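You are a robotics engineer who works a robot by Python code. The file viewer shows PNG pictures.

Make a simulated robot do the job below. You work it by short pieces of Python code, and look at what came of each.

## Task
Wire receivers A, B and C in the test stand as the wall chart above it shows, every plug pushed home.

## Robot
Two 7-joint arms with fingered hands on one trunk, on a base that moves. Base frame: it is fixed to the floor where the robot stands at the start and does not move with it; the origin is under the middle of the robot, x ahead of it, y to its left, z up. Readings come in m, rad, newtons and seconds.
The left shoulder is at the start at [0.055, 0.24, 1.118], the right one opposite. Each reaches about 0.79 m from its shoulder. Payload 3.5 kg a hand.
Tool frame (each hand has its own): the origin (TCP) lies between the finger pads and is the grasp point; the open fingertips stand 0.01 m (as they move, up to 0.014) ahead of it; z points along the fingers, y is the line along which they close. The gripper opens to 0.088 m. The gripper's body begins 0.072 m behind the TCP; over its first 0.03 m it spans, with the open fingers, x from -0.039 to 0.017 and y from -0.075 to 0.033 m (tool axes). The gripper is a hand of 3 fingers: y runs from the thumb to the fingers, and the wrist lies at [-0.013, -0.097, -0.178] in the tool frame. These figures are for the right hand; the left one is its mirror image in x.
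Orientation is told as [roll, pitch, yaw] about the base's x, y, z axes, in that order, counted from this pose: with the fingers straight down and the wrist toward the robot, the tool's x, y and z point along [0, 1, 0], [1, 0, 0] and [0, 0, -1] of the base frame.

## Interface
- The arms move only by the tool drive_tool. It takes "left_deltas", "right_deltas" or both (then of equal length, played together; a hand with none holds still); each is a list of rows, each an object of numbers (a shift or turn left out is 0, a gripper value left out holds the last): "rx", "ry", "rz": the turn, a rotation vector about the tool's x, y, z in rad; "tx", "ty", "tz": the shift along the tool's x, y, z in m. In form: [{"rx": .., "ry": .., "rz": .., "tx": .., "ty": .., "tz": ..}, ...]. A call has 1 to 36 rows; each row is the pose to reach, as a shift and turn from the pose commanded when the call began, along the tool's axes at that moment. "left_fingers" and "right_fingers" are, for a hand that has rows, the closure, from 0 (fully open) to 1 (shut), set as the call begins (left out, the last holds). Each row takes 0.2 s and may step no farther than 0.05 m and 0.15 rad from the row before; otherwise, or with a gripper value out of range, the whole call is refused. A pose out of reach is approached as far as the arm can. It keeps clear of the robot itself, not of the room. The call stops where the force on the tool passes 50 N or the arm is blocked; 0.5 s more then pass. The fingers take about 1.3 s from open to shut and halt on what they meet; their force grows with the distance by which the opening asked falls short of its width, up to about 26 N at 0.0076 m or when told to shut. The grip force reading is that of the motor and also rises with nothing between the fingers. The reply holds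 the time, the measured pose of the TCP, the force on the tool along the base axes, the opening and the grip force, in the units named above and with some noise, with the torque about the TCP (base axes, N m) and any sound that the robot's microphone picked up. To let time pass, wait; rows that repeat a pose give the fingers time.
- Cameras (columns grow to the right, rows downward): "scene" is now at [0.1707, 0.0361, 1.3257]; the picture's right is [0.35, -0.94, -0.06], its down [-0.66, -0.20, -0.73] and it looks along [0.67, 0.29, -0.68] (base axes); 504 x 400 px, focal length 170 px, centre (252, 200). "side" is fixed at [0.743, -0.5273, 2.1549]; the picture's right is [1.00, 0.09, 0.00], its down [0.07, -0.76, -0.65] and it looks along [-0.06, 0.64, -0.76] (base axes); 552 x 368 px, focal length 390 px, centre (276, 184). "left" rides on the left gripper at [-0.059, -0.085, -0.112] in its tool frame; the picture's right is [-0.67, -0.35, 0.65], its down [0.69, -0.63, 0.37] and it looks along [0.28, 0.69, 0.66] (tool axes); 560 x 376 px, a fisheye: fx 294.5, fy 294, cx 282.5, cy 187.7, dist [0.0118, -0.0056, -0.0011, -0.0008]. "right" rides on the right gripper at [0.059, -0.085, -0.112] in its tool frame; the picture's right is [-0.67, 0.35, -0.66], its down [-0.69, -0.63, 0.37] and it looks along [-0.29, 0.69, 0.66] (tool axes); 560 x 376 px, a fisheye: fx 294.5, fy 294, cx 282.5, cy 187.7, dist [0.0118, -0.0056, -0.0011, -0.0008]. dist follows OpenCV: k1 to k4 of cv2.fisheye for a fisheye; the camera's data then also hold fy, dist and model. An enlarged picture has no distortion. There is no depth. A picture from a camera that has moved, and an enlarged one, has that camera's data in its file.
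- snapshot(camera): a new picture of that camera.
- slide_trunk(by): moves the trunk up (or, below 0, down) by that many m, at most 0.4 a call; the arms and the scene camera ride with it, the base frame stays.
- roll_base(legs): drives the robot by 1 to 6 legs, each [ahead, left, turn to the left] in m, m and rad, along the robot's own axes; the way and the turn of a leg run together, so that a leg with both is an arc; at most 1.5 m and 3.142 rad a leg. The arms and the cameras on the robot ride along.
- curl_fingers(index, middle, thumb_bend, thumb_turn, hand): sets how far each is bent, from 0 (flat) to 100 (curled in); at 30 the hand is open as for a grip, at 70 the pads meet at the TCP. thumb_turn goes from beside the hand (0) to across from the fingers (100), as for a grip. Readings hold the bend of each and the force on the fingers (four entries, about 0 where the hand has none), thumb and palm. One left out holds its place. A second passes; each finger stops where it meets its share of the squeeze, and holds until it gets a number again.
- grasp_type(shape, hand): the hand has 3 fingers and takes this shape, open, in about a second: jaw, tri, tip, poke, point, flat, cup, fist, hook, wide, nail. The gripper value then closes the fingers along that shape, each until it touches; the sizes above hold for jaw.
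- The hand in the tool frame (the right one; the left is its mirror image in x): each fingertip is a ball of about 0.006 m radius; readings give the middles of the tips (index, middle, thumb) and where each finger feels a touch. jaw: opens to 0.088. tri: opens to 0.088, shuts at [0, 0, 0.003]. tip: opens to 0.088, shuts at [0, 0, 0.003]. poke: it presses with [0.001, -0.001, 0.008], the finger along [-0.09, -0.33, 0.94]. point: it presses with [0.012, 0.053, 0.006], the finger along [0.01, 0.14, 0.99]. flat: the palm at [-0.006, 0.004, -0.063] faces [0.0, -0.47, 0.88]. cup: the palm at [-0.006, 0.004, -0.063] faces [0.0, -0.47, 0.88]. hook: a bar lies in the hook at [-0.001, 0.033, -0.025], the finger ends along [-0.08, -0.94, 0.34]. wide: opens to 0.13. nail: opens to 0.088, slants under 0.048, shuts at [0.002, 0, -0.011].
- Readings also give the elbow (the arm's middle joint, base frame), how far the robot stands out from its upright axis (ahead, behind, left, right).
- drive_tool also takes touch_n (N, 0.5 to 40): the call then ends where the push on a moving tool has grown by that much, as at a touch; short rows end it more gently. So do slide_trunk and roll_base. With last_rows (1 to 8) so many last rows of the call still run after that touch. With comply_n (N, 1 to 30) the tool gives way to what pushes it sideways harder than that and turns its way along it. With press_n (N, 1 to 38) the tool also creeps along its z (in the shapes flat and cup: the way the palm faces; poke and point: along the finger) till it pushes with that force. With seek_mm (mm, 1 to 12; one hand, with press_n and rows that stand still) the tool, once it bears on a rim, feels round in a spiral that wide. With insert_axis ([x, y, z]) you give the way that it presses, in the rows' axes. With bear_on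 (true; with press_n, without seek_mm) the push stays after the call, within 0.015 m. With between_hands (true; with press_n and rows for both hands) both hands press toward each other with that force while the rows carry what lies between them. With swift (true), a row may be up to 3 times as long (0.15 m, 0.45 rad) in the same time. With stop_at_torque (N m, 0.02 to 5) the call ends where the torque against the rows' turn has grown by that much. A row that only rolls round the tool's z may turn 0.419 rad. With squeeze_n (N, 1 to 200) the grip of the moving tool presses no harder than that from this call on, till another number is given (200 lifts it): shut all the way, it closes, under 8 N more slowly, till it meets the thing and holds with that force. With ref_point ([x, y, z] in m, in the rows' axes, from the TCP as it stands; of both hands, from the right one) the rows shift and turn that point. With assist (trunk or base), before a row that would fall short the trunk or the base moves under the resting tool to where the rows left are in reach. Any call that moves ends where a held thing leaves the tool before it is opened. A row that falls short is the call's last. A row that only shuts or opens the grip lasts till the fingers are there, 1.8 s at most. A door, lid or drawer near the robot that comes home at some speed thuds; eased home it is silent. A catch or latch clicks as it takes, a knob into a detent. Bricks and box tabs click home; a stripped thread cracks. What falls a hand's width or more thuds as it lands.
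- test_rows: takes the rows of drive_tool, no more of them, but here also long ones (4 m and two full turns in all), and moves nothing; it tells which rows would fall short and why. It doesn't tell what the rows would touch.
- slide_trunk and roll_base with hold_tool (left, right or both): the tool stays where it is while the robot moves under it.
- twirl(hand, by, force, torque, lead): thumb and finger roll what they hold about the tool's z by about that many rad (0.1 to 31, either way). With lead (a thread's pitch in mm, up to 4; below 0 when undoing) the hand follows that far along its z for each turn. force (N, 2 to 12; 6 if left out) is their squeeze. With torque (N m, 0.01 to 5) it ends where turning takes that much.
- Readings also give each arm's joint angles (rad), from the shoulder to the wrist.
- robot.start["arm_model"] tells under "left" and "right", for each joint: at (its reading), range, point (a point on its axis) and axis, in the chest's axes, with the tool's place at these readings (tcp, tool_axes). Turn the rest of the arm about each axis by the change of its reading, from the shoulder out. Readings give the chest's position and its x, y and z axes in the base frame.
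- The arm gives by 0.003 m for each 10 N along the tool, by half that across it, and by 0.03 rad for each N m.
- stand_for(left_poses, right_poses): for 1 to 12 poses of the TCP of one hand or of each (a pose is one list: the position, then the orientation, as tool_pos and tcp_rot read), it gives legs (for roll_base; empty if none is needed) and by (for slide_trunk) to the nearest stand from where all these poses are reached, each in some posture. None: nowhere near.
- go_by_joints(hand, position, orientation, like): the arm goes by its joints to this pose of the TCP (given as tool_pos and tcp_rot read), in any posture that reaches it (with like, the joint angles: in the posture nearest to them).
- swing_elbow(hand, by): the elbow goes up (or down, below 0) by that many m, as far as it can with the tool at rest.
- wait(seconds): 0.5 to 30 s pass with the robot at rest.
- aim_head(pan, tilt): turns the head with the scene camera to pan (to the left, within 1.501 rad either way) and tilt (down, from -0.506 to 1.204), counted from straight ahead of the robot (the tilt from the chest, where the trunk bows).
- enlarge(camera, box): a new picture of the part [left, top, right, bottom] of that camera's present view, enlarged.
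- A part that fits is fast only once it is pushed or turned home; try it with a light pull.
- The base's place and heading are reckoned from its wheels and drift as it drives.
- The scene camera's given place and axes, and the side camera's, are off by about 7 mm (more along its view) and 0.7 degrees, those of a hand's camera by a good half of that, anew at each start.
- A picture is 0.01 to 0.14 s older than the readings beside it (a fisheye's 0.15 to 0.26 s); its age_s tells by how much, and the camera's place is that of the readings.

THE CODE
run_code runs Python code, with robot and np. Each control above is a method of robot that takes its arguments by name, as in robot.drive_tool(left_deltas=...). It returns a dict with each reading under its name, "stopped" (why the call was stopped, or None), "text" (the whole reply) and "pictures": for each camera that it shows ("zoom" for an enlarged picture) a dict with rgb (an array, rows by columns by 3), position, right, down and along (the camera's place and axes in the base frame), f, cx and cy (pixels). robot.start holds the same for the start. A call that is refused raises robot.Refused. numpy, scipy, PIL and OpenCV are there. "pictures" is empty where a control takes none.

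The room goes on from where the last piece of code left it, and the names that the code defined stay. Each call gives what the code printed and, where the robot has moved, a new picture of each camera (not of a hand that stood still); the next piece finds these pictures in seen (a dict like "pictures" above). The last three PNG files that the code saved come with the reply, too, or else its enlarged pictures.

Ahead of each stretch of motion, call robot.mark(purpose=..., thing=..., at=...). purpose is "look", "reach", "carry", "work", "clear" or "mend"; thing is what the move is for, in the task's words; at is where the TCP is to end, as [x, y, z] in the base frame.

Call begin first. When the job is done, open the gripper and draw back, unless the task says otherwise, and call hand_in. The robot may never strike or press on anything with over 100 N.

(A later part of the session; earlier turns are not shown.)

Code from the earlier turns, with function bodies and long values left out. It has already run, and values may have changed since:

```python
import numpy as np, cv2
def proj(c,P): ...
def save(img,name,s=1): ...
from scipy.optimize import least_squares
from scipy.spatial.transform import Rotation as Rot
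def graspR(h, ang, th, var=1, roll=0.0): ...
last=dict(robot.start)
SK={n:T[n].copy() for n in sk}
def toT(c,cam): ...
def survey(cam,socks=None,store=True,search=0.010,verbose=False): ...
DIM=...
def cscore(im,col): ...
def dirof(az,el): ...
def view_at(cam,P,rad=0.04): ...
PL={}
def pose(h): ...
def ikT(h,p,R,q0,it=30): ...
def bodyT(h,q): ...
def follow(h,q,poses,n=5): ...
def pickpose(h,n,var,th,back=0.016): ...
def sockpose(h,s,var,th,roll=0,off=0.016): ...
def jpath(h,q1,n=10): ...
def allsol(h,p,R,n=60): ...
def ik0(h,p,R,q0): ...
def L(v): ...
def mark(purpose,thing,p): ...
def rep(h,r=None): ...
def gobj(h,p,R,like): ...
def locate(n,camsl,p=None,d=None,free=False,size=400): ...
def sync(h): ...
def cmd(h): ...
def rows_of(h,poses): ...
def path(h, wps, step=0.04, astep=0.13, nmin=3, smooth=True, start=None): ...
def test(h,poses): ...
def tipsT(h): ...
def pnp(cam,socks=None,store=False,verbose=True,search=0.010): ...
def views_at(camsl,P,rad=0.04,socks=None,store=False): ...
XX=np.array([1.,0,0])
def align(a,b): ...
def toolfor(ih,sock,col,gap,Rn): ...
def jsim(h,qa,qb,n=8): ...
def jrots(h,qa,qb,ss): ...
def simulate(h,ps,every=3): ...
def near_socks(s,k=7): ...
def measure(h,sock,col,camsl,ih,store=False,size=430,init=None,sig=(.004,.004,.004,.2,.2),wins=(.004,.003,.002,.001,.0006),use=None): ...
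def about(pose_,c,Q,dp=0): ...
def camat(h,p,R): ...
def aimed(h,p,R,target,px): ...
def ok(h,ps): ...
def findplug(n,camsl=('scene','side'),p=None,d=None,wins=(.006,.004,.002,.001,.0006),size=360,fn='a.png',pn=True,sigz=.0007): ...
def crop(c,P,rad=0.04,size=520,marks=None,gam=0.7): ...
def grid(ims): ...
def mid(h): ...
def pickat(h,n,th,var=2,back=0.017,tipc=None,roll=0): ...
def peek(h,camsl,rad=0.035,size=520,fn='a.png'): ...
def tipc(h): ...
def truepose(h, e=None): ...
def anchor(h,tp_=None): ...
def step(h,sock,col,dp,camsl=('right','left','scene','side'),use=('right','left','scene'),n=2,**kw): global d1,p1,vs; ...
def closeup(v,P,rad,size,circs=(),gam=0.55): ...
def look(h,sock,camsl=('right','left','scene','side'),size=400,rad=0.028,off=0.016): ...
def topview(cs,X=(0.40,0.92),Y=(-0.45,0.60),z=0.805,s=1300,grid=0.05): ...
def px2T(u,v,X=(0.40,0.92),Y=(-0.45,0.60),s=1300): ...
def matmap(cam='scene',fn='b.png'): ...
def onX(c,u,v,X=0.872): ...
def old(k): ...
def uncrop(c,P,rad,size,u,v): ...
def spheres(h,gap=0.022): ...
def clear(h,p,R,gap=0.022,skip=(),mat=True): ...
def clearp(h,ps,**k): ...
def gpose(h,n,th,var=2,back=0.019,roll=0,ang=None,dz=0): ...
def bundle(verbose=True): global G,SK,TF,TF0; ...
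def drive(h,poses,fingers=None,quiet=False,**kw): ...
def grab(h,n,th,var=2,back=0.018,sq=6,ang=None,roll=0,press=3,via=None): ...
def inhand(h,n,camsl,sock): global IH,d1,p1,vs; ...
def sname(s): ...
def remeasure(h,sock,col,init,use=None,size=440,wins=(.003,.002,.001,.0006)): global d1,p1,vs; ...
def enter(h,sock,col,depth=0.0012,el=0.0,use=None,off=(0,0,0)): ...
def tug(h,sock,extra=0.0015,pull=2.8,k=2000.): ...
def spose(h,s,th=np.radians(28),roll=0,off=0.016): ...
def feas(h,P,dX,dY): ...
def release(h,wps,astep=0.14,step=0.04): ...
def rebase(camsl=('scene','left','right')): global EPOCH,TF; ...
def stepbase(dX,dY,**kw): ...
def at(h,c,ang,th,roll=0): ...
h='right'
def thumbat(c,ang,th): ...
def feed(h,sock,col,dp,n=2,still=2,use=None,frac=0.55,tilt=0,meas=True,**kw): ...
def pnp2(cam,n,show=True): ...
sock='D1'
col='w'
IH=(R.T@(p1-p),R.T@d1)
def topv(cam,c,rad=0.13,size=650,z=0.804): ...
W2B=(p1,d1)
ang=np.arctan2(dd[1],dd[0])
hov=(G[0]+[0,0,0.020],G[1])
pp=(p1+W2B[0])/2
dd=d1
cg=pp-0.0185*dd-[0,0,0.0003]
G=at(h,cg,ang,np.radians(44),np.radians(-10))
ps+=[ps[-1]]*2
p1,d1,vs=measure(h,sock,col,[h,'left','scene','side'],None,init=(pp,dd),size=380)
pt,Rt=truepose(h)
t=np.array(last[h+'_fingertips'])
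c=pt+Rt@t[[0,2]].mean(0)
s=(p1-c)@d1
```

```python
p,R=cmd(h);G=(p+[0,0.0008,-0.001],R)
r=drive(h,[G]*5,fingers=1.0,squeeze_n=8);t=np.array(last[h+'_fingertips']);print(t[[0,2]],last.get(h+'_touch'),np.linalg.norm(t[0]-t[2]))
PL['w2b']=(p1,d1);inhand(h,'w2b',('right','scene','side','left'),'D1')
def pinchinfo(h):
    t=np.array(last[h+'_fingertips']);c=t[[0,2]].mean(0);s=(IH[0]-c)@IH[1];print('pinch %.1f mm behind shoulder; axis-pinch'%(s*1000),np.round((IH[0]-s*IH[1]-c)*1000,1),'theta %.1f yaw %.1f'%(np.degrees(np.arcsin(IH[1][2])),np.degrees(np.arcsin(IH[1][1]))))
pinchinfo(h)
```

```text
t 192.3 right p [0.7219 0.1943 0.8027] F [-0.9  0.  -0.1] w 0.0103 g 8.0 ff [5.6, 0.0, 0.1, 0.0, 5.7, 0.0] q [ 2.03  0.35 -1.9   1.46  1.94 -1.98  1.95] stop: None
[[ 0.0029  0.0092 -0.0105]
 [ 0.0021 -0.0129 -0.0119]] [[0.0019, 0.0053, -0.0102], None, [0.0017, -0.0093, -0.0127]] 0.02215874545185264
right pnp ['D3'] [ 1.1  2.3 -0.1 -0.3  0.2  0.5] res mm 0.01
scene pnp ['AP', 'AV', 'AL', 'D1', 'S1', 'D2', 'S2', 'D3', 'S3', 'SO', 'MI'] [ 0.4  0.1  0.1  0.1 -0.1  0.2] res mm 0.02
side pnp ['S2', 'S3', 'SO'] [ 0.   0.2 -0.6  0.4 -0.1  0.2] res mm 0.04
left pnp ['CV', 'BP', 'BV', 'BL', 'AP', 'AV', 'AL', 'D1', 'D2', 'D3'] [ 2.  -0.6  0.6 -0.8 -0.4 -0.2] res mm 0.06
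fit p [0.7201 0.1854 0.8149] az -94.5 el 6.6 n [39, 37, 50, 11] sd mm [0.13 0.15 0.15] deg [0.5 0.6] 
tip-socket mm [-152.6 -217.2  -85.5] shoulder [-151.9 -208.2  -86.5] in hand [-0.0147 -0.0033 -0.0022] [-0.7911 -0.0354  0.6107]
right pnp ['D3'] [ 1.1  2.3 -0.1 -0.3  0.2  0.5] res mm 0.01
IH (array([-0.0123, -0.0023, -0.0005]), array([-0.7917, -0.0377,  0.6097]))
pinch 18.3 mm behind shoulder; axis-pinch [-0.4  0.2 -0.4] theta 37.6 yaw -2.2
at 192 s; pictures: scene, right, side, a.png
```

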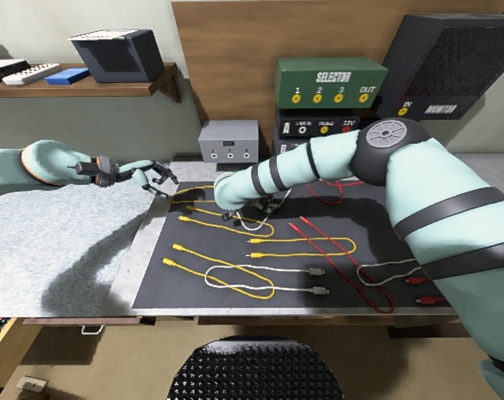

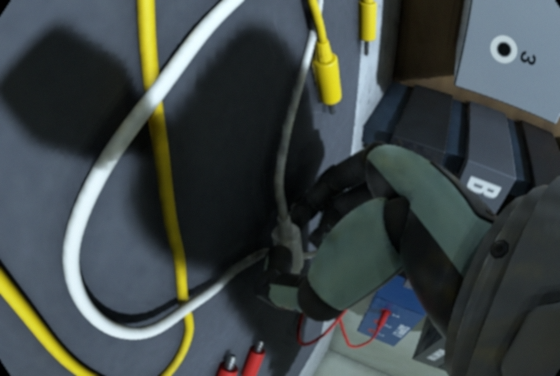

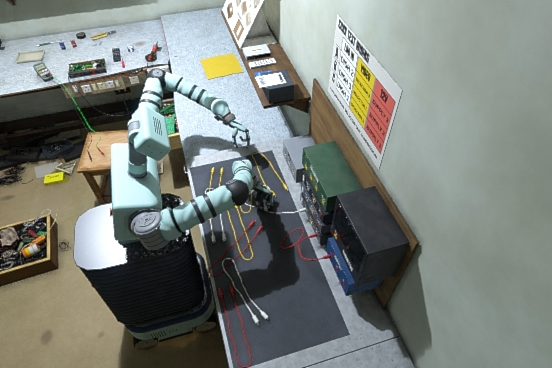

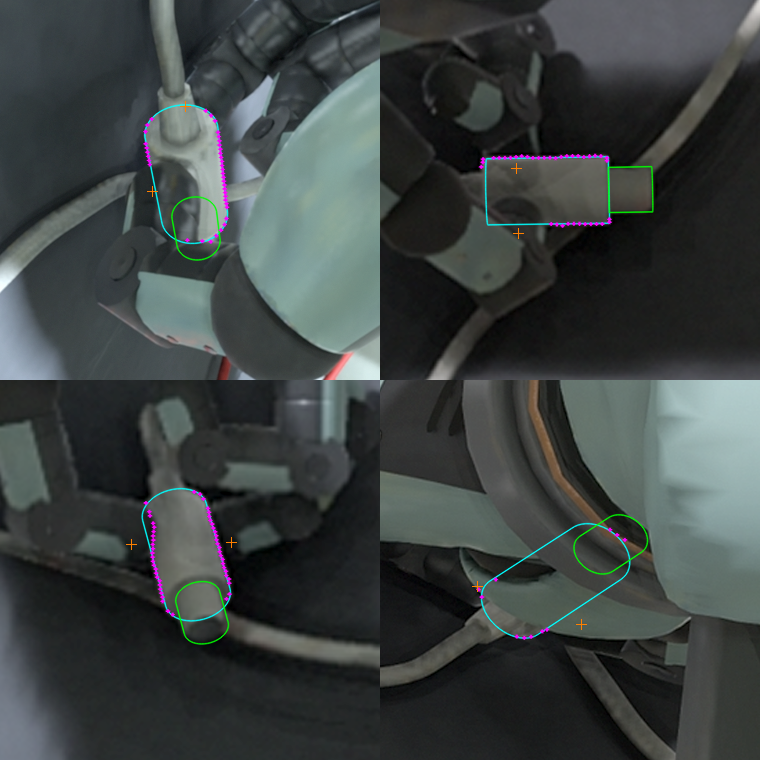

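```python
anchor(h)
p,R=cmd(h);TH=np.radians(37.6)
pre=toolfor(IH,sock,col,0.006,graspR(h,0,TH,2))
s0=(p+[0,0,0.004],R)
W1=at(h,[0.728,0.232,0.85],np.radians(-90),np.radians(50),np.radians(-6));W2=at(h,[0.745,0.31,0.875],np.radians(-58),np.radians(55));W3=at(h,[0.785,0.375,0.895],np.radians(-15),np.radians(52))
ps=[s0]+path(h,[W1,W2,W3],start=s0,step=0.02,astep=0.11);ps+=[ps[-1]]
clearp(h,ps,gap=0.01);print(len(ps));assert ok(h,ps)
mark('carry','white lead plug to '+sname(sock),pre[0])
r=drive(h,ps,fingers=1.0,squeeze_n=10);t=np.array(last[h+'_fingertips']);print(t[[0,2]],np.linalg.norm(t[0]-t[2]))
p1,d1,vs=measure(h,sock,col,[h,'left','scene','side'],IH,size=340)
c=np.array([0.77,0.33,0.84])
vs=[view_at(k,c,0.14) for k in('scene','side','left','right')]
save(grid([crop(v,c,0.13,480,gam=0.85) for v in vs if v is not None]),'b.png')
```

```text
right pnp ['D3'] [ 1.1  2.3 -0.1 -0.3  0.2  0.5] res mm 0.01
clearance 11.7 mm idxPIP-mat row 0/18
18
t 196.1 right p [0.7941 0.3748 0.8898] F [-0.2  0.4 -0.1] w 0.0072 g 9.9 ff [8.9, 0.0, 0.0, 0.0, 8.9, 0.0] q [ 2.05  0.44 -1.74  1.58  0.83 -1.01  0.86] stop: None
[[ 0.0037  0.0083 -0.0099]
 [ 0.0036 -0.0132 -0.0119]] 0.02159305443886992
right pnp ['D2'] [ 1.8  0.2 -0.1 -0.1  0.4 -0.2] res mm 0.01
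left pnp ['BV', 'BL', 'AP', 'AV', 'AL', 'D1', 'D2', 'D3'] [ 2.  -0.7  0.4 -1.2 -0.3 -0.2] res mm 0.05
scene pnp ['AL', 'D1', 'S1', 'S2', 'S3', 'SO'] [ 0.3 -0.   0.1 -0.1  0.   0.3] res mm 0.02
side pnp ['S1', 'S2', 'S3', 'SO'] [ 0.   0.4 -0.9  0.5 -0.1  0.3] res mm 0.04
fit p [0.7996 0.3716 0.904 ] az -11.9 el 27.5 n [29, 4, 0, 25] sd mm [0.35 0.26 0.17] deg [1.2 0.9] 
tip-socket mm [-64.6 -23.7   6.8] shoulder [-72.4 -22.1   2.6] in hand [-0.015  -0.0017 -0.0038] [-0.9062  0.041   0.4209]
at 201 s; pictures: scene, right, side, a.png, b.png
```

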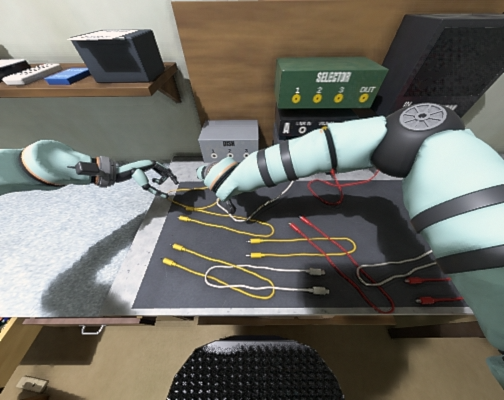

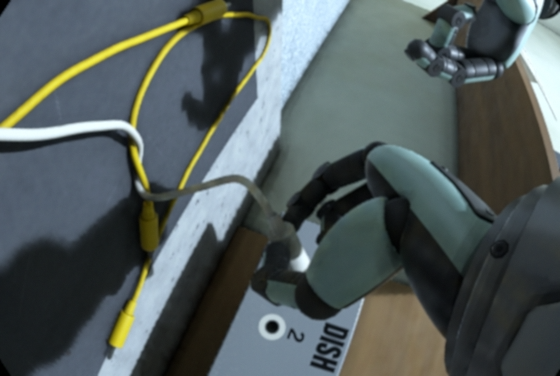

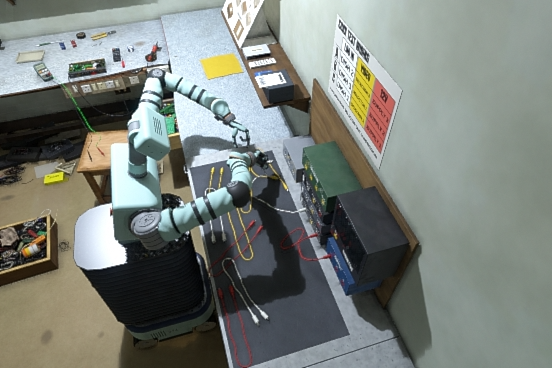

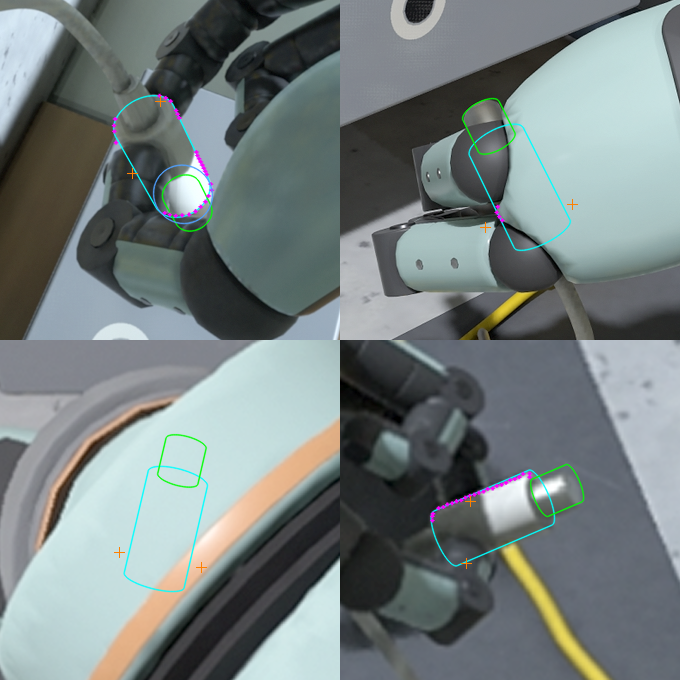

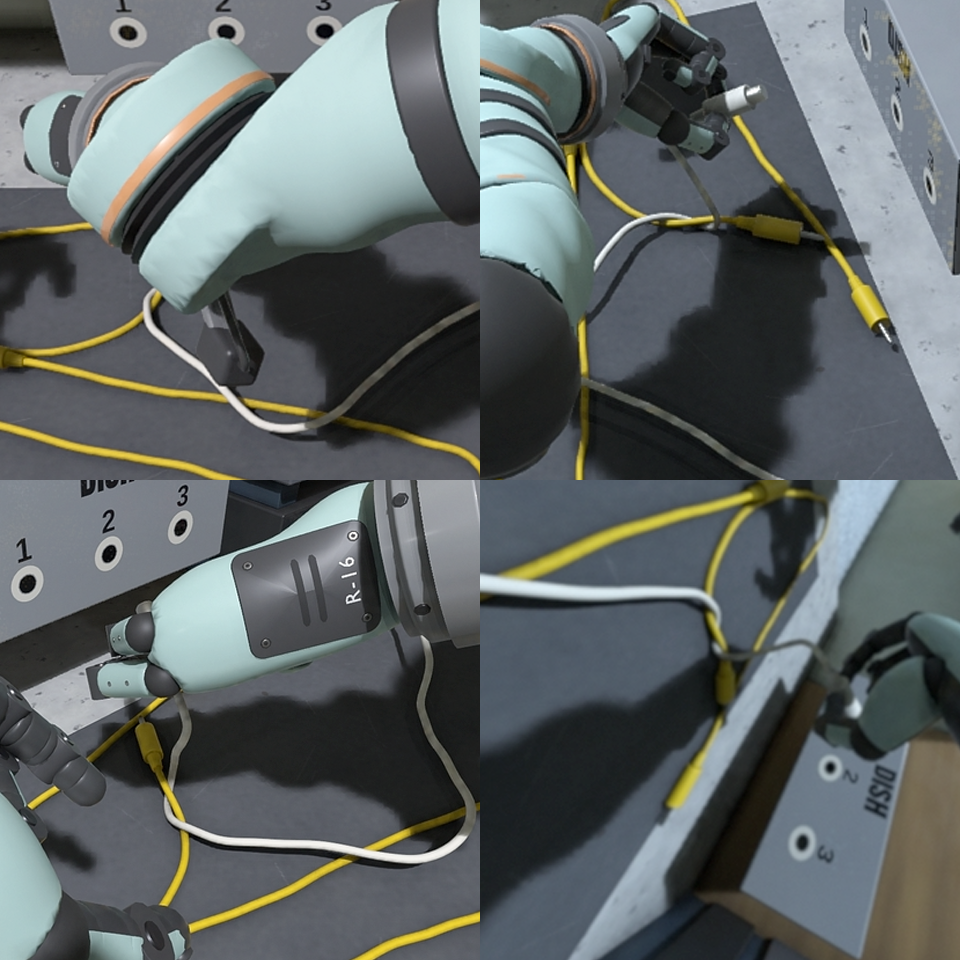

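```python
pt,Rt=truepose(h);anchor(h,(pt,Rt));pt,Rt=cmd(h);IH=(Rt.T@(p1-pt),Rt.T@d1);pinchinfo(h)
def prepose(ih,sock,col,gap,el=0,roll=0,h=None):
    th=np.arcsin(ih[1][2]);Rn=graspR(h or globals()['h'],0,th+np.radians(el),2,np.radians(roll));d=dirof(0,np.radians(el))
    R=align(Rn@ih[1],d)@Rn;return SK[sock]-XX*gap-d*DIM[col]['Lp']-R@ih[0],R
pre=prepose(IH,sock,col,0.007,el=6,roll=12);mid=prepose(IH,sock,col,0.03,el=20,roll=6)
ps=path(h,[mid,pre],step=0.014,astep=0.08);ps+=[ps[-1]]
clearp(h,ps,gap=0.01);print(len(ps));assert ok(h,ps)
r=drive(h,ps,fingers=1.0,squeeze_n=14);t=np.array(last[h+'_fingertips']);print(t[[0,2]],np.linalg.norm(t[0]-t[2]))
p1,d1,vs=measure(h,sock,col,[h,'left','scene','side'],IH,size=440)
```

```text
right pnp ['D2'] [ 1.8  0.2 -0.1 -0.1  0.4 -0.2] res mm 0.01
pinch 19.7 mm behind shoulder; axis-pinch [-0.3  0.6 -0.6] theta 24.8 yaw 2.3
clearance 23.0 mm midPIP-dish row 8/10
10
t 204.3 right p [0.8465 0.3961 0.8889] F [-0.8  0.5  0.3] w 0.0074 g 14.1 ff [12.8, 0.0, 0.0, 0.0, 12.9, 0.0] q [ 2.29  0.23 -2.42  1.08  1.06  0.34  0.66] stop: None
[[ 0.0024  0.008  -0.0093]
 [ 0.0033 -0.0129 -0.0121]] 0.021105923339195566
right pnp ['D2'] [ 1.  -0.7  0.4  0.2  0.2 -0.1] res mm 0.01
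left no sockets seen
scene pnp ['CV', 'BP', 'BV', 'BL'] [0.4 0.2 0.6 0.3 0.3 0. ] res mm 0.04
side pnp ['S1', 'S2', 'S3', 'SO'] [ 0.   0.3 -0.8  0.5 -0.1  0.3] res mm 0.04
fit p [0.8582 0.3932 0.9005] az -7.2 el 10.4 n [19, 19, 11, 11] sd mm [0.16 0.23 0.19] deg [0.7 0.6] 
tip-socket mm [-5.  -1.5  0.7] shoulder [-13.8  -0.4  -0.9] in hand [-0.0161 -0.     -0.0043] [-0.9442 -0.057   0.3244]
at 204 s; pictures: scene, right, side, a.png
```

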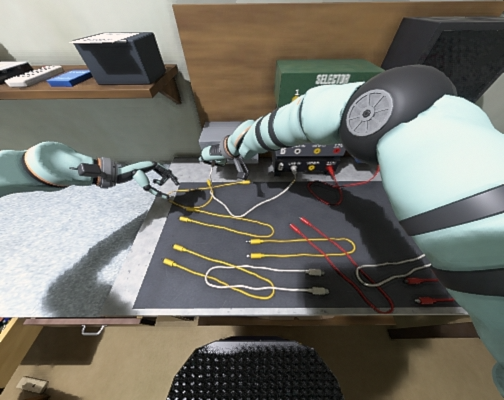

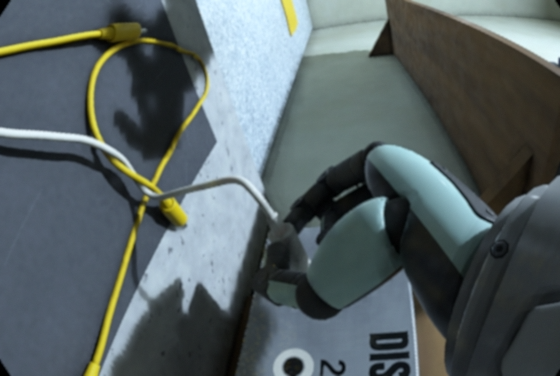

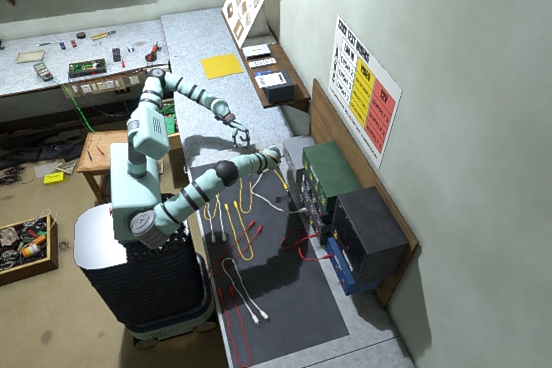

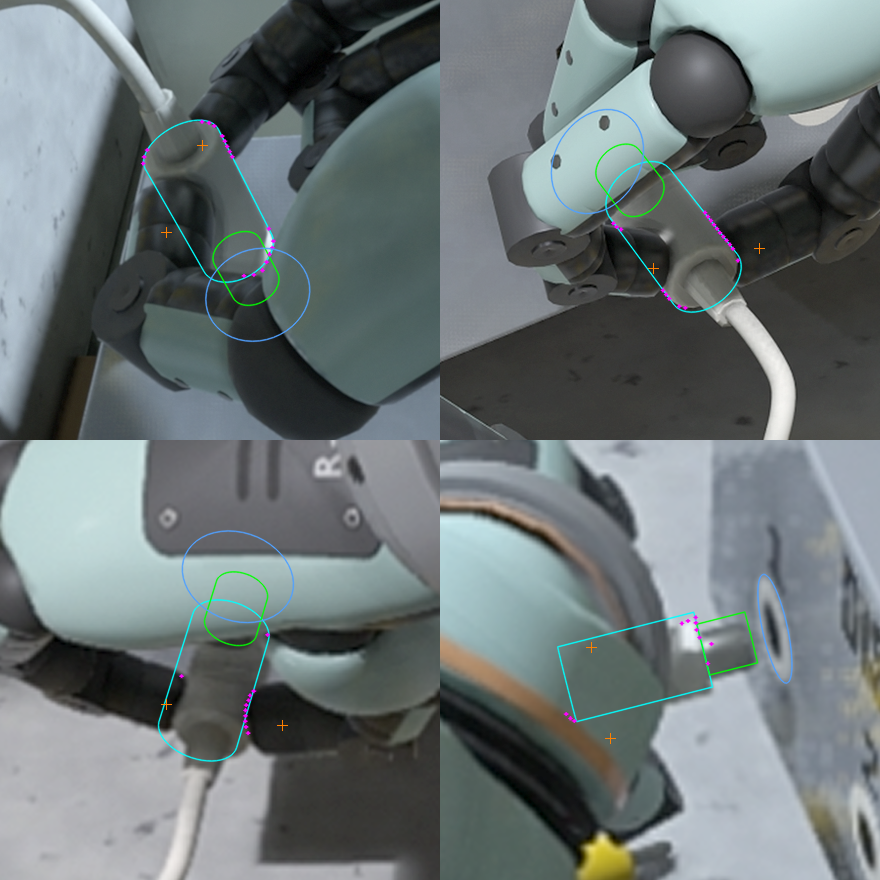

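```python
EPR={'left':(np.array(last['left_joint angles']),np.array([2.0,-0.6,0.6,-0.9,-0.3,-0.2])*1e-3),'side':(None,np.array([0,0.3,-0.8,0.5,-0.1,0.25])*1e-3)}
def pnp(cam,socks=None,store=False,verbose=False,search=0.010):
    v=survey(cam,socks,store=store,search=search);base=toT(v['raw'],cam)
    M=np.array([base['right'],base['down'],base['along']]).T
    e0=np.zeros(6);sg=np.array([.0015,.0015,.0015,.002,.002,.002])
    if cam in EPR and (EPR[cam][0] is None or np.abs(EPR[cam][0]-np.array(last[cam+'_joint angles'])).max()<0.004): e0=EPR[cam][1];sg=sg*0.6
    NS[cam]=len(v['o'])
    if not v['o']: return e0
    P=np.array([SK[n] for n in v['o']]);O=np.array(list(v['o'].values()))
    def f(e):
        d=(P-base['position']-M@e[:3])@(M@Rot.from_rotvec(e[3:]).as_matrix());ds=np.linalg.norm(d,axis=1)[:,None]
        return np.r_[((d/ds-O)*ds/0.00015).ravel(),(e-e0)/sg]
    s=least_squares(f,e0,loss='soft_l1',x_scale=.001)
    if cam in('left','right') and len(P)>=3: EPR[cam]=(np.array(last[cam+'_joint angles']),s.x)
    if verbose: print(cam,'pnp',list(v['o']),np.round(s.x*1000,1),'res mm %.2f'%(np.std(s.fun[:-6])*0.15))
    return s.x
NS={}
remeasure(h,sock,col,(p1,d1),use=(h,'left','scene','side'),size=500);print(NS)
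P=cmd(h);Lp=DIM[col]['Lp'];tip=p1+d1*Lp
for el in (2,4,6):
  Q=align(d1,dirof(0,np.radians(el)))
  for dep in (0.003,0.012):
    a=about(P,tip,Q,SK[sock]+XX*dep-tip);print(el,dep,clear(h,*a,gap=0.01),ok(h,[a]))
```

```text
fit p [0.8576 0.3914 0.9003] az -8.0 el 8.3 n [16, 20, 21, 11] sd mm [0.14 0.26 0.25] deg [0.8 0.7] 
tip-socket mm [-5.6 -3.4  0.2] shoulder [-14.4  -2.2  -1.1] in hand [-0.0157 -0.0018 -0.0047] [-0.9321 -0.0782  0.3536]
{'right': 1, 'left': 0, 'scene': 4, 'side': 4}
2 0.003 (np.float64(0.014422947818086458), 'thDIP', 'dish') True
2 0.012 (np.float64(0.00542294781808645), 'thDIP', 'dish') True
4 0.003 (np.float64(0.014280035554232469), 'thDIP', 'dish') True
4 0.012 (np.float64(0.005280035554232461), 'thDIP', 'dish') True
6 0.003 (np.float64(0.014109986028936934), 'thDIP', 'dish') True
6 0.012 (np.float64(0.005109986028936926), 'thDIP', 'dish') True
at 204 s; pictures: scene, side, a.png
```

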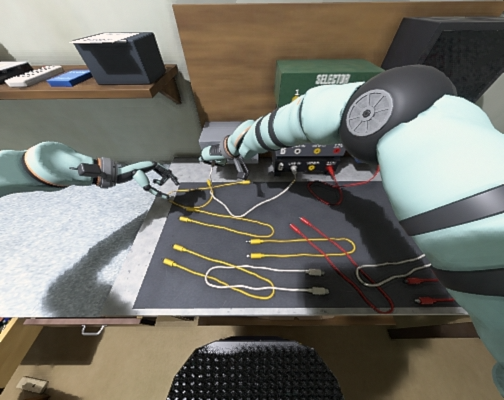

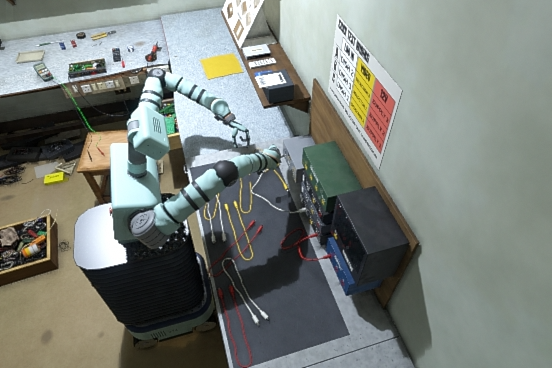

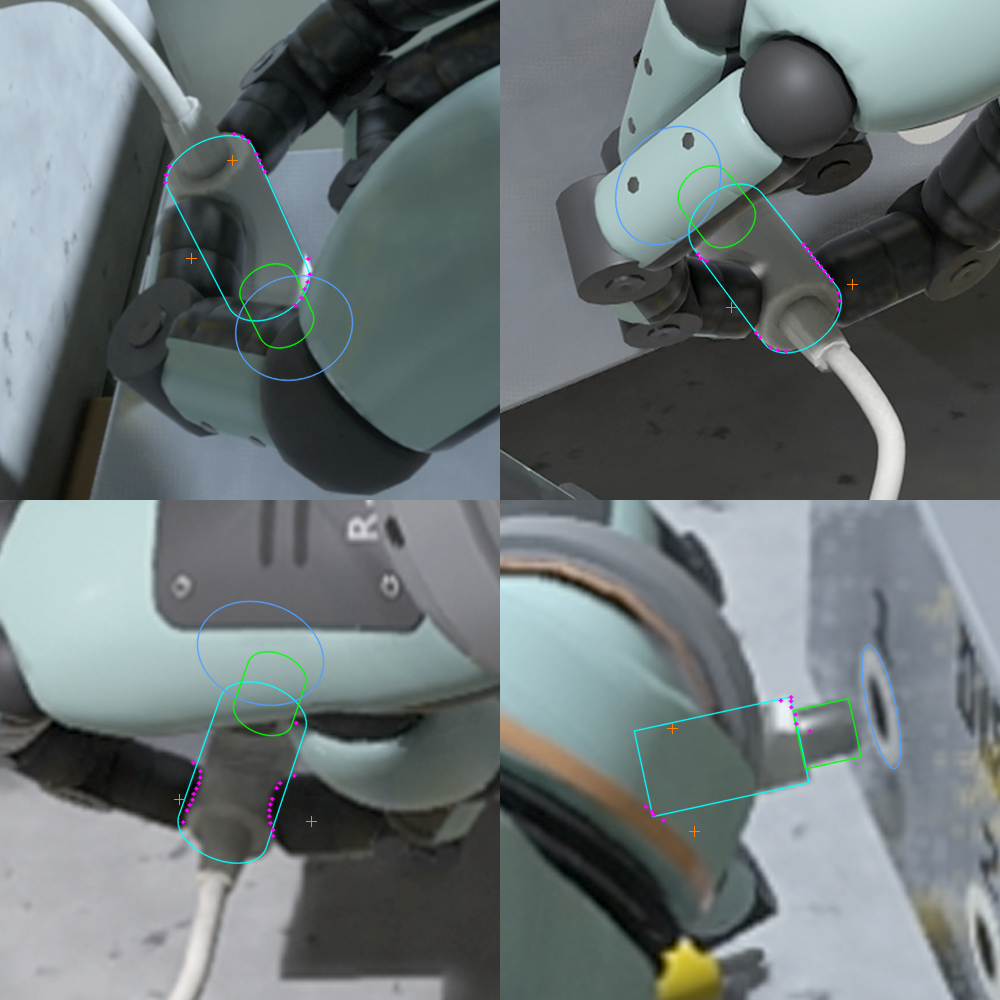

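```python
ALL=('right','left','scene','side')
enter(h,sock,col,el=1.5,use=ALL);print(NS)
```

```text
clearance 9.5 mm thDIP-dish row 0/1
t 206.4 right p [0.8511 0.3964 0.8919] F [ 0.6 -0.2 -1.5] w 0.0074 g 13.8 ff [13.3, 0.0, 0.0, 0.1, 13.3, 0.0] q [ 2.22  0.19 -2.46  0.81  0.57  0.72  0.98] stop: None
[[0.0024, 0.008, -0.0093], [-0.0065, -0.002, -0.0494], [0.0033, -0.0129, -0.0121]] [[0.0024, 0.005, -0.0102], None, [0.0035, -0.0088, -0.0112]]
fit p [0.8642 0.3934 0.8996] az -0.3 el -0.5 n [8, 34, 33, 15] sd mm [0.21 0.15 0.2 ] deg [0.6 0.7] 
tip-socket mm [ 1.2 -0.2 -1.8] shoulder [-7.8 -0.2 -1.8] in hand [-0.0151 -0.0023 -0.0026] [-0.9199 -0.0916  0.3813]
{'right': 1, 'left': 2, 'scene': 3, 'side': 4}
at 207 s; pictures: scene, right, side, a.png
```

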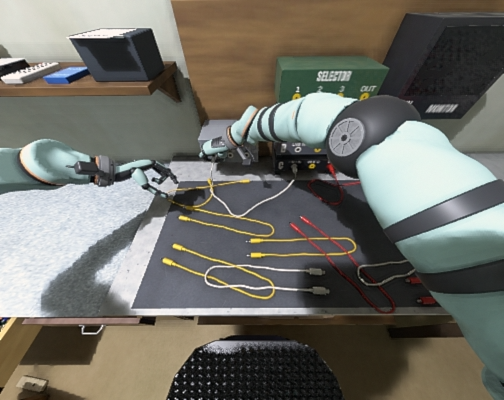

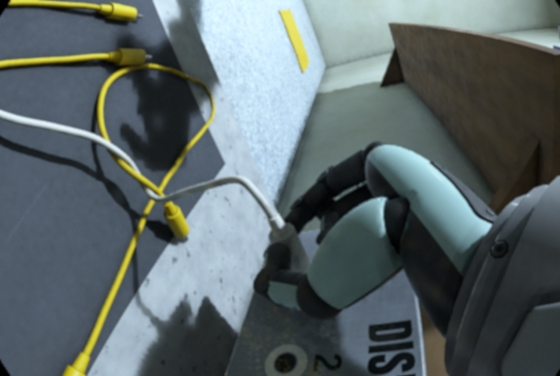

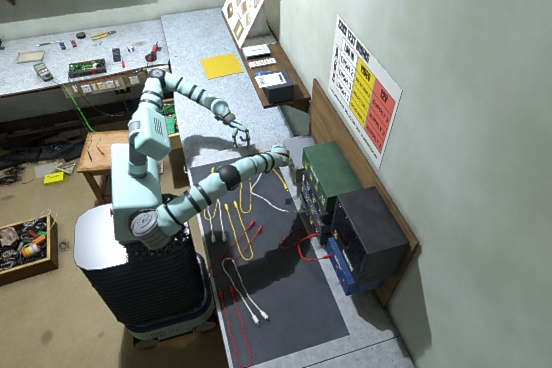

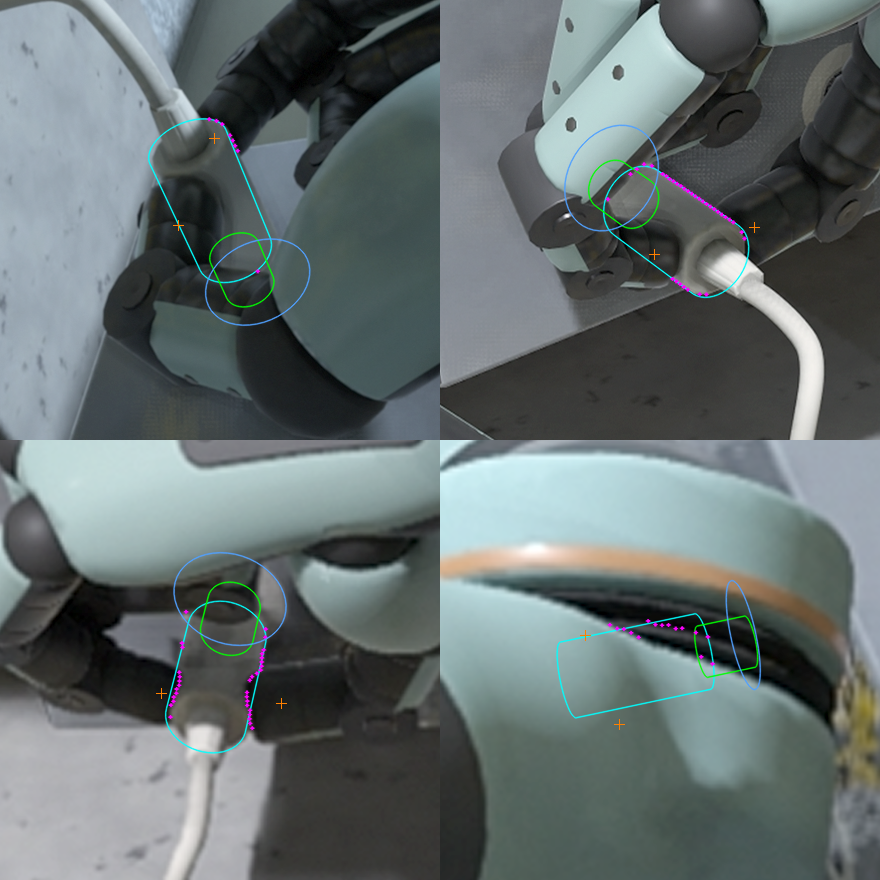

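```python
remeasure(h,sock,col,(SK[sock]-XX*0.008,XX),size=520);print(NS,last[h+'_contact_force'],last.get(h+'_mean force'))
```

```text
fit p [0.8636 0.3935 0.8997] az 1.5 el 1.7 n [4, 30, 33] sd mm [0.25 0.14 0.2 ] deg [0.5 0.8] 
tip-socket mm [ 0.6  0.1 -1.3] shoulder [-8.4 -0.1 -1.6] in hand [-0.0146 -0.0021 -0.003 ] [-0.9337 -0.0529  0.3541]
{'right': 1, 'left': 2, 'scene': 3, 'side': 4} [0.6, 0.0, -1.5] [-1.06, -0.59, -0.56]
at 207 s; pictures: a.png
```

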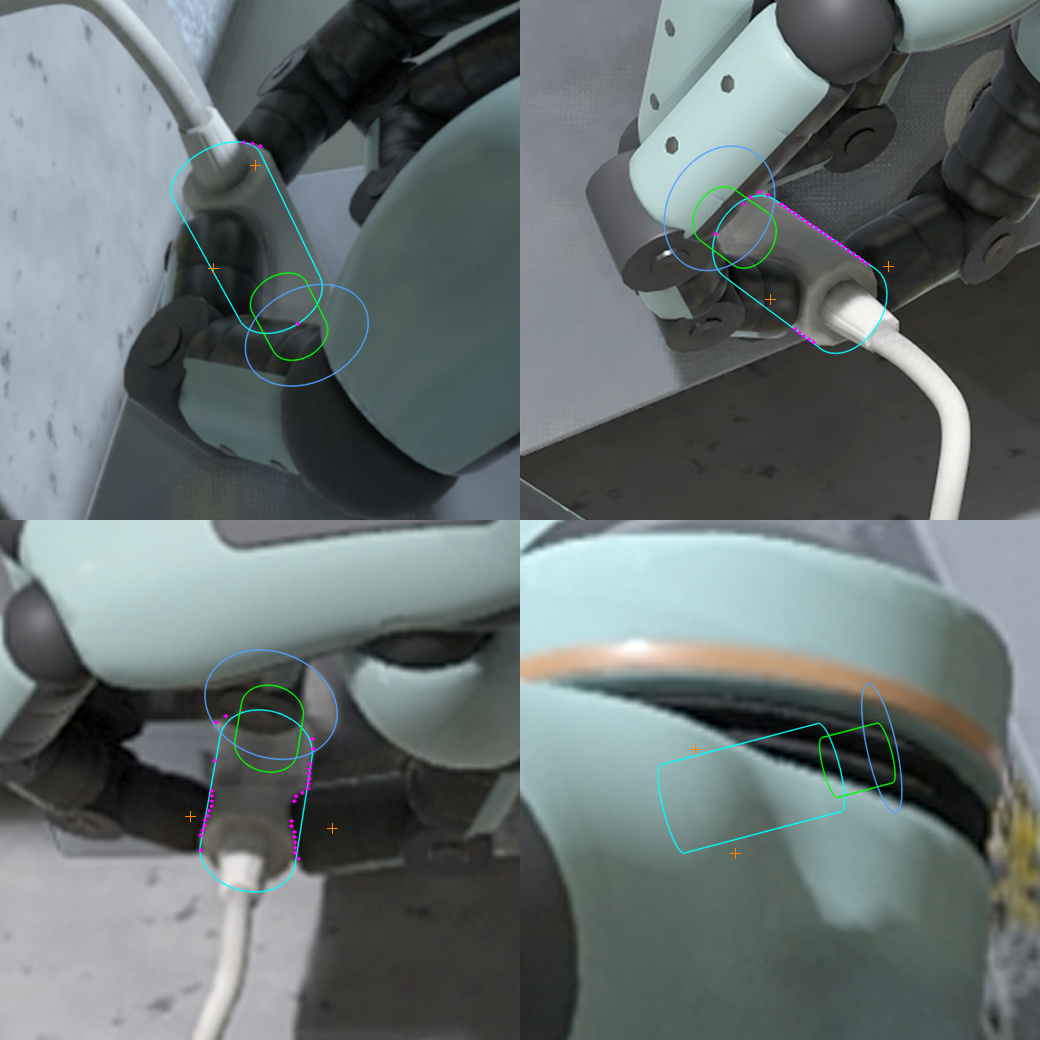

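```python
cscore0=cscore
def cscore(im,col):
    if col!='w': return cscore0(im,col)
    g=cv2.GaussianBlur(im.astype(np.float32).mean(2),(0,0),0.8);return (0.45*np.log(g+12)).astype(np.float32)
remeasure(h,sock,col,(SK[sock]-XX*0.0075,XX),size=520)
save(np.hstack([crop(v,p1-0.012*d1,0.028,520,gam=0.5) for v in vs[:3]]),'b.png')
```

```text
fit p [0.8647 0.3932 0.8994] az -1.4 el -1.5 n [15, 40, 36] sd mm [0.22 0.13 0.17] deg [0.5 0.6] 
tip-socket mm [ 1.7 -0.6 -2.2] shoulder [-7.3 -0.4 -1.9] in hand [-0.0154 -0.0026 -0.0024] [-0.9121 -0.114   0.3939]
at 207 s; pictures: a.png, b.png
```

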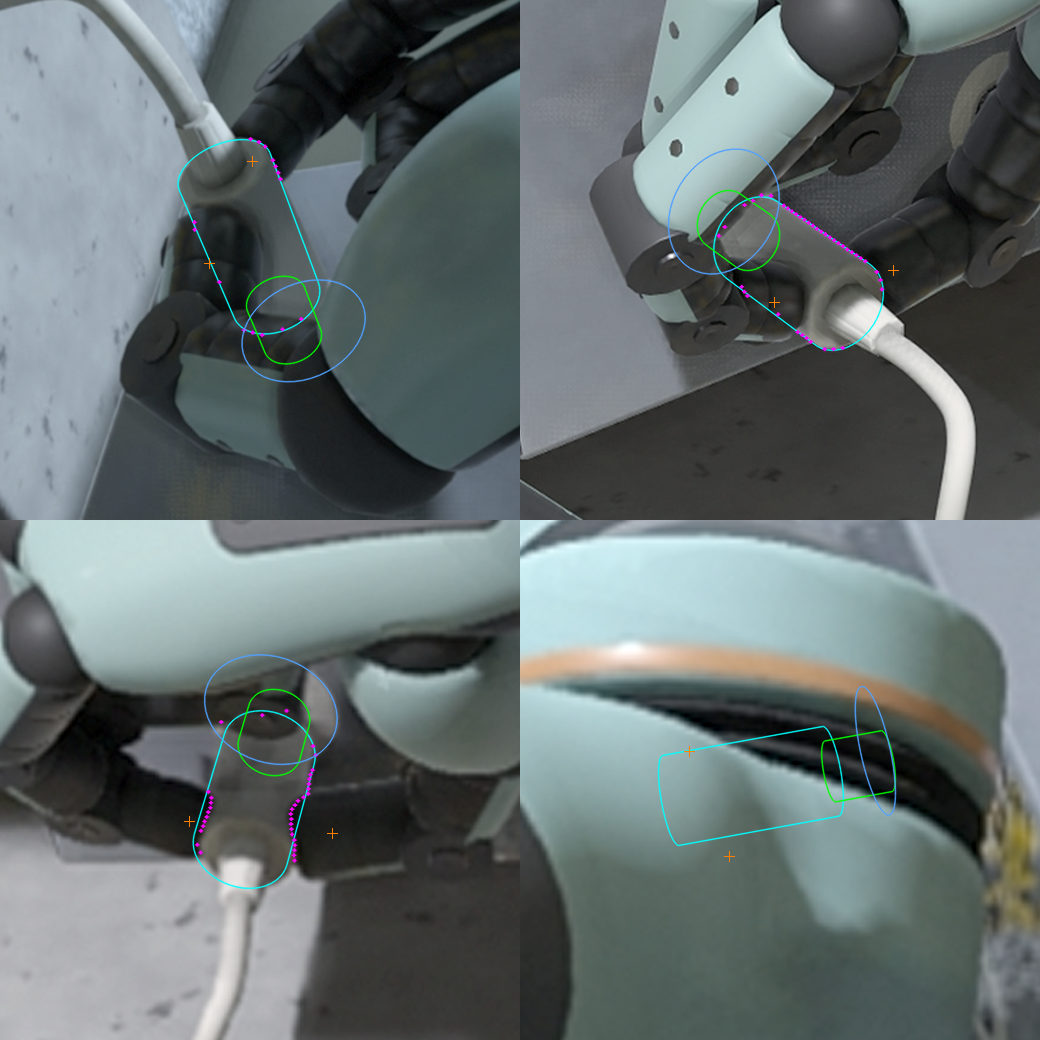

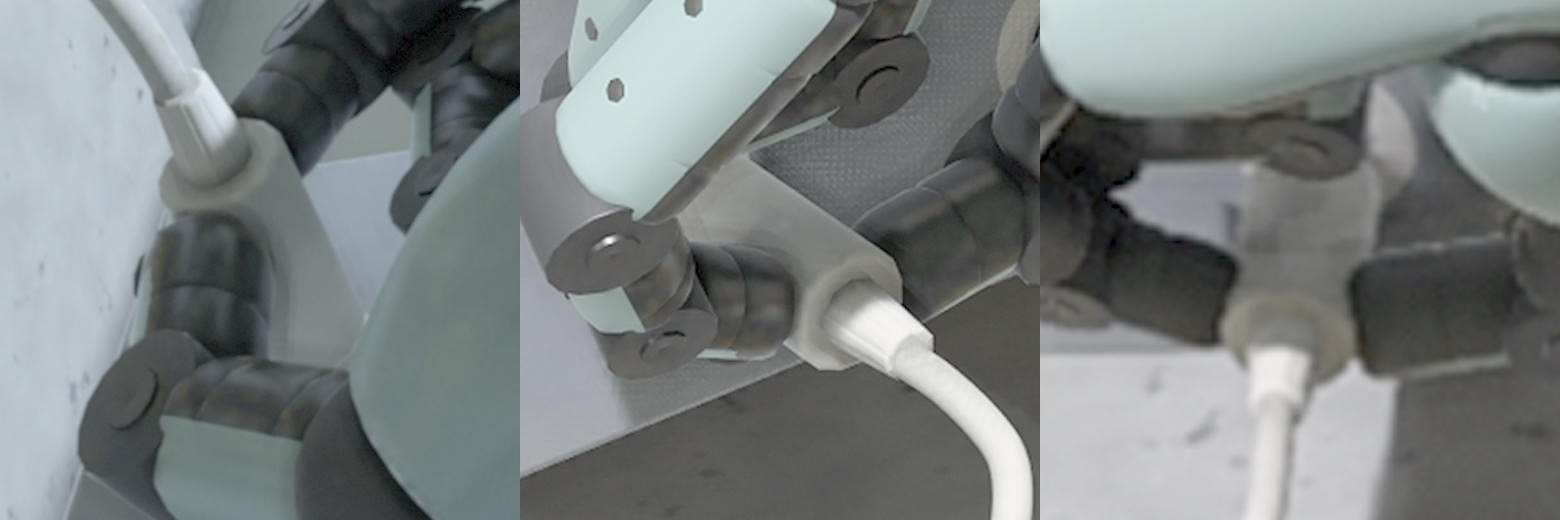

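```python
def croppx(v,P,rad,size,px):
    cen=proj(v,P);ppm=v['f']/((P-v['position'])@v['along']);k=size/2/(rad*ppm);return (np.array(px,float)-size/2)/k+cen
def tri_px(views,P,rad,size,pxs):
    uv=[croppx(v,P,rad,size,q) for v,q in zip(views,pxs)]
    f=lambda X:np.concatenate([(proj(v,X)-u)*((X-v['position'])@v['along'])/v['f']*1000 for v,u in zip(views,uv)])
    s=least_squares(f,P,x_scale=.001);print(np.round((s.x-SK[sock])*1000,1),'res',np.round(s.fun,1));return s.x
Pc=p1-0.012*d1
a=tri_px(vs[:3],Pc,0.028,520,[(219,165),(326,311),(247,338)]);b=tri_px(vs[:3],Pc,0.028,520,[(180,88),(393,354),(237,405)])
print((a-b)/np.linalg.norm(a-b),np.linalg.norm(a-b))
for c in('right','left','scene'): pnp(c,verbose=True)
print(cmd(h)[0],pose(h)[0],truepose(h)[0])
```

```text
[-32.5  -0.1  -1.7] res [-0.2  0.3  0.3 -0.1 -0.5 -0.1]
[-43.4  -0.7  -1.8] res [-0.3  0.1  0.2 -0.1 -0.3 -0.1]
[0.9982 0.0593 0.0118] 0.01098185944111603
right pnp ['D2'] [ 0.6  0.2 -0.1 -0.1  0.1 -0.1] res mm 0.00
left pnp ['BP', 'AP'] [ 0.7  0.3 -0.4 -0.   0.7  0.5] res mm 0.00
scene pnp ['CV', 'BL', 'D2'] [0.2 0.2 0.2 0.1 0.4 0.5] res mm 0.04
[0.8502 0.3973 0.8931] [0.8511 0.3964 0.8919] [0.852  0.397  0.8921]
at 207 s; pictures: 5982_zoom.png, 5985_zoom.png, 5986_zoom.png
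```

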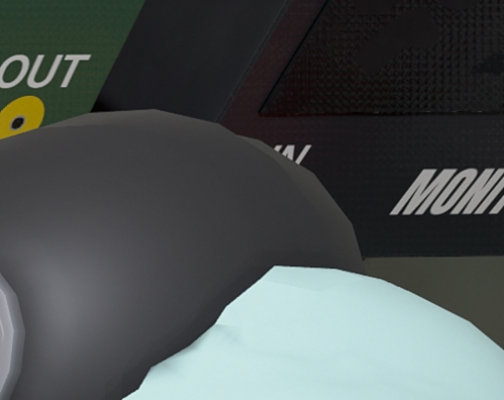

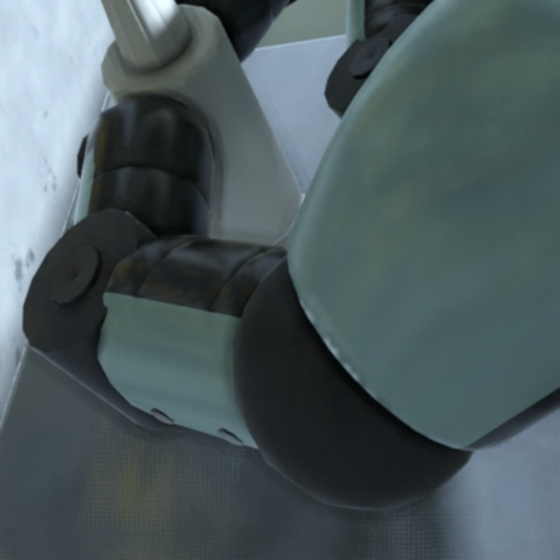

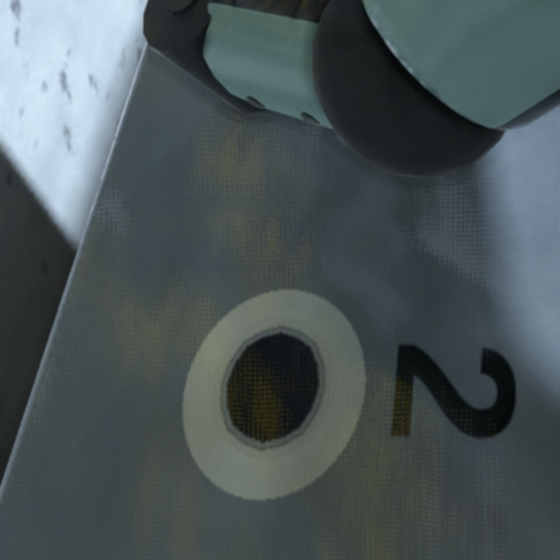

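```python
p1=SK[sock]+[-0.007,0,-0.0005];d1=dirof(0,np.radians(2))
r=feed(h,sock,col,[0.005,0,0.0013],n=3,tilt=3,frac=0.45)
```

```text
clear (np.float64(0.011087372133119007), 'thDIP', 'dish')
t 207.9 right p [0.8554 0.3965 0.8935] F [-4.4 -2.  -2.4] w 0.0074 g 13.8 ff [12.2, 0.0, 0.0, 0.1, 14.6, 0.0] q [ 2.2   0.23 -2.35  0.84  0.46  0.63  1.  ] stop: None
[[0.0055, 0.0062, -0.0101], [-0.0065, -0.002, -0.0494], [0.0033, -0.0128, -0.0118]] [[0.0049, 0.0044, -0.011], None, [0.0032, -0.009, -0.0102]]
fit p [0.8664 0.3929 0.9007] az 3.8 el -0.9 n [13, 32, 46] sd mm [0.21 0.15 0.21] deg [0.5 0.7] 
tip-socket mm [ 3.4 -0.1 -0.8] shoulder [-5.6 -0.7 -0.7] in hand [-0.013  -0.0031 -0.0025] [-0.8932 -0.0364  0.4481]
at 208 s; pictures: scene, right, side, a.png
```

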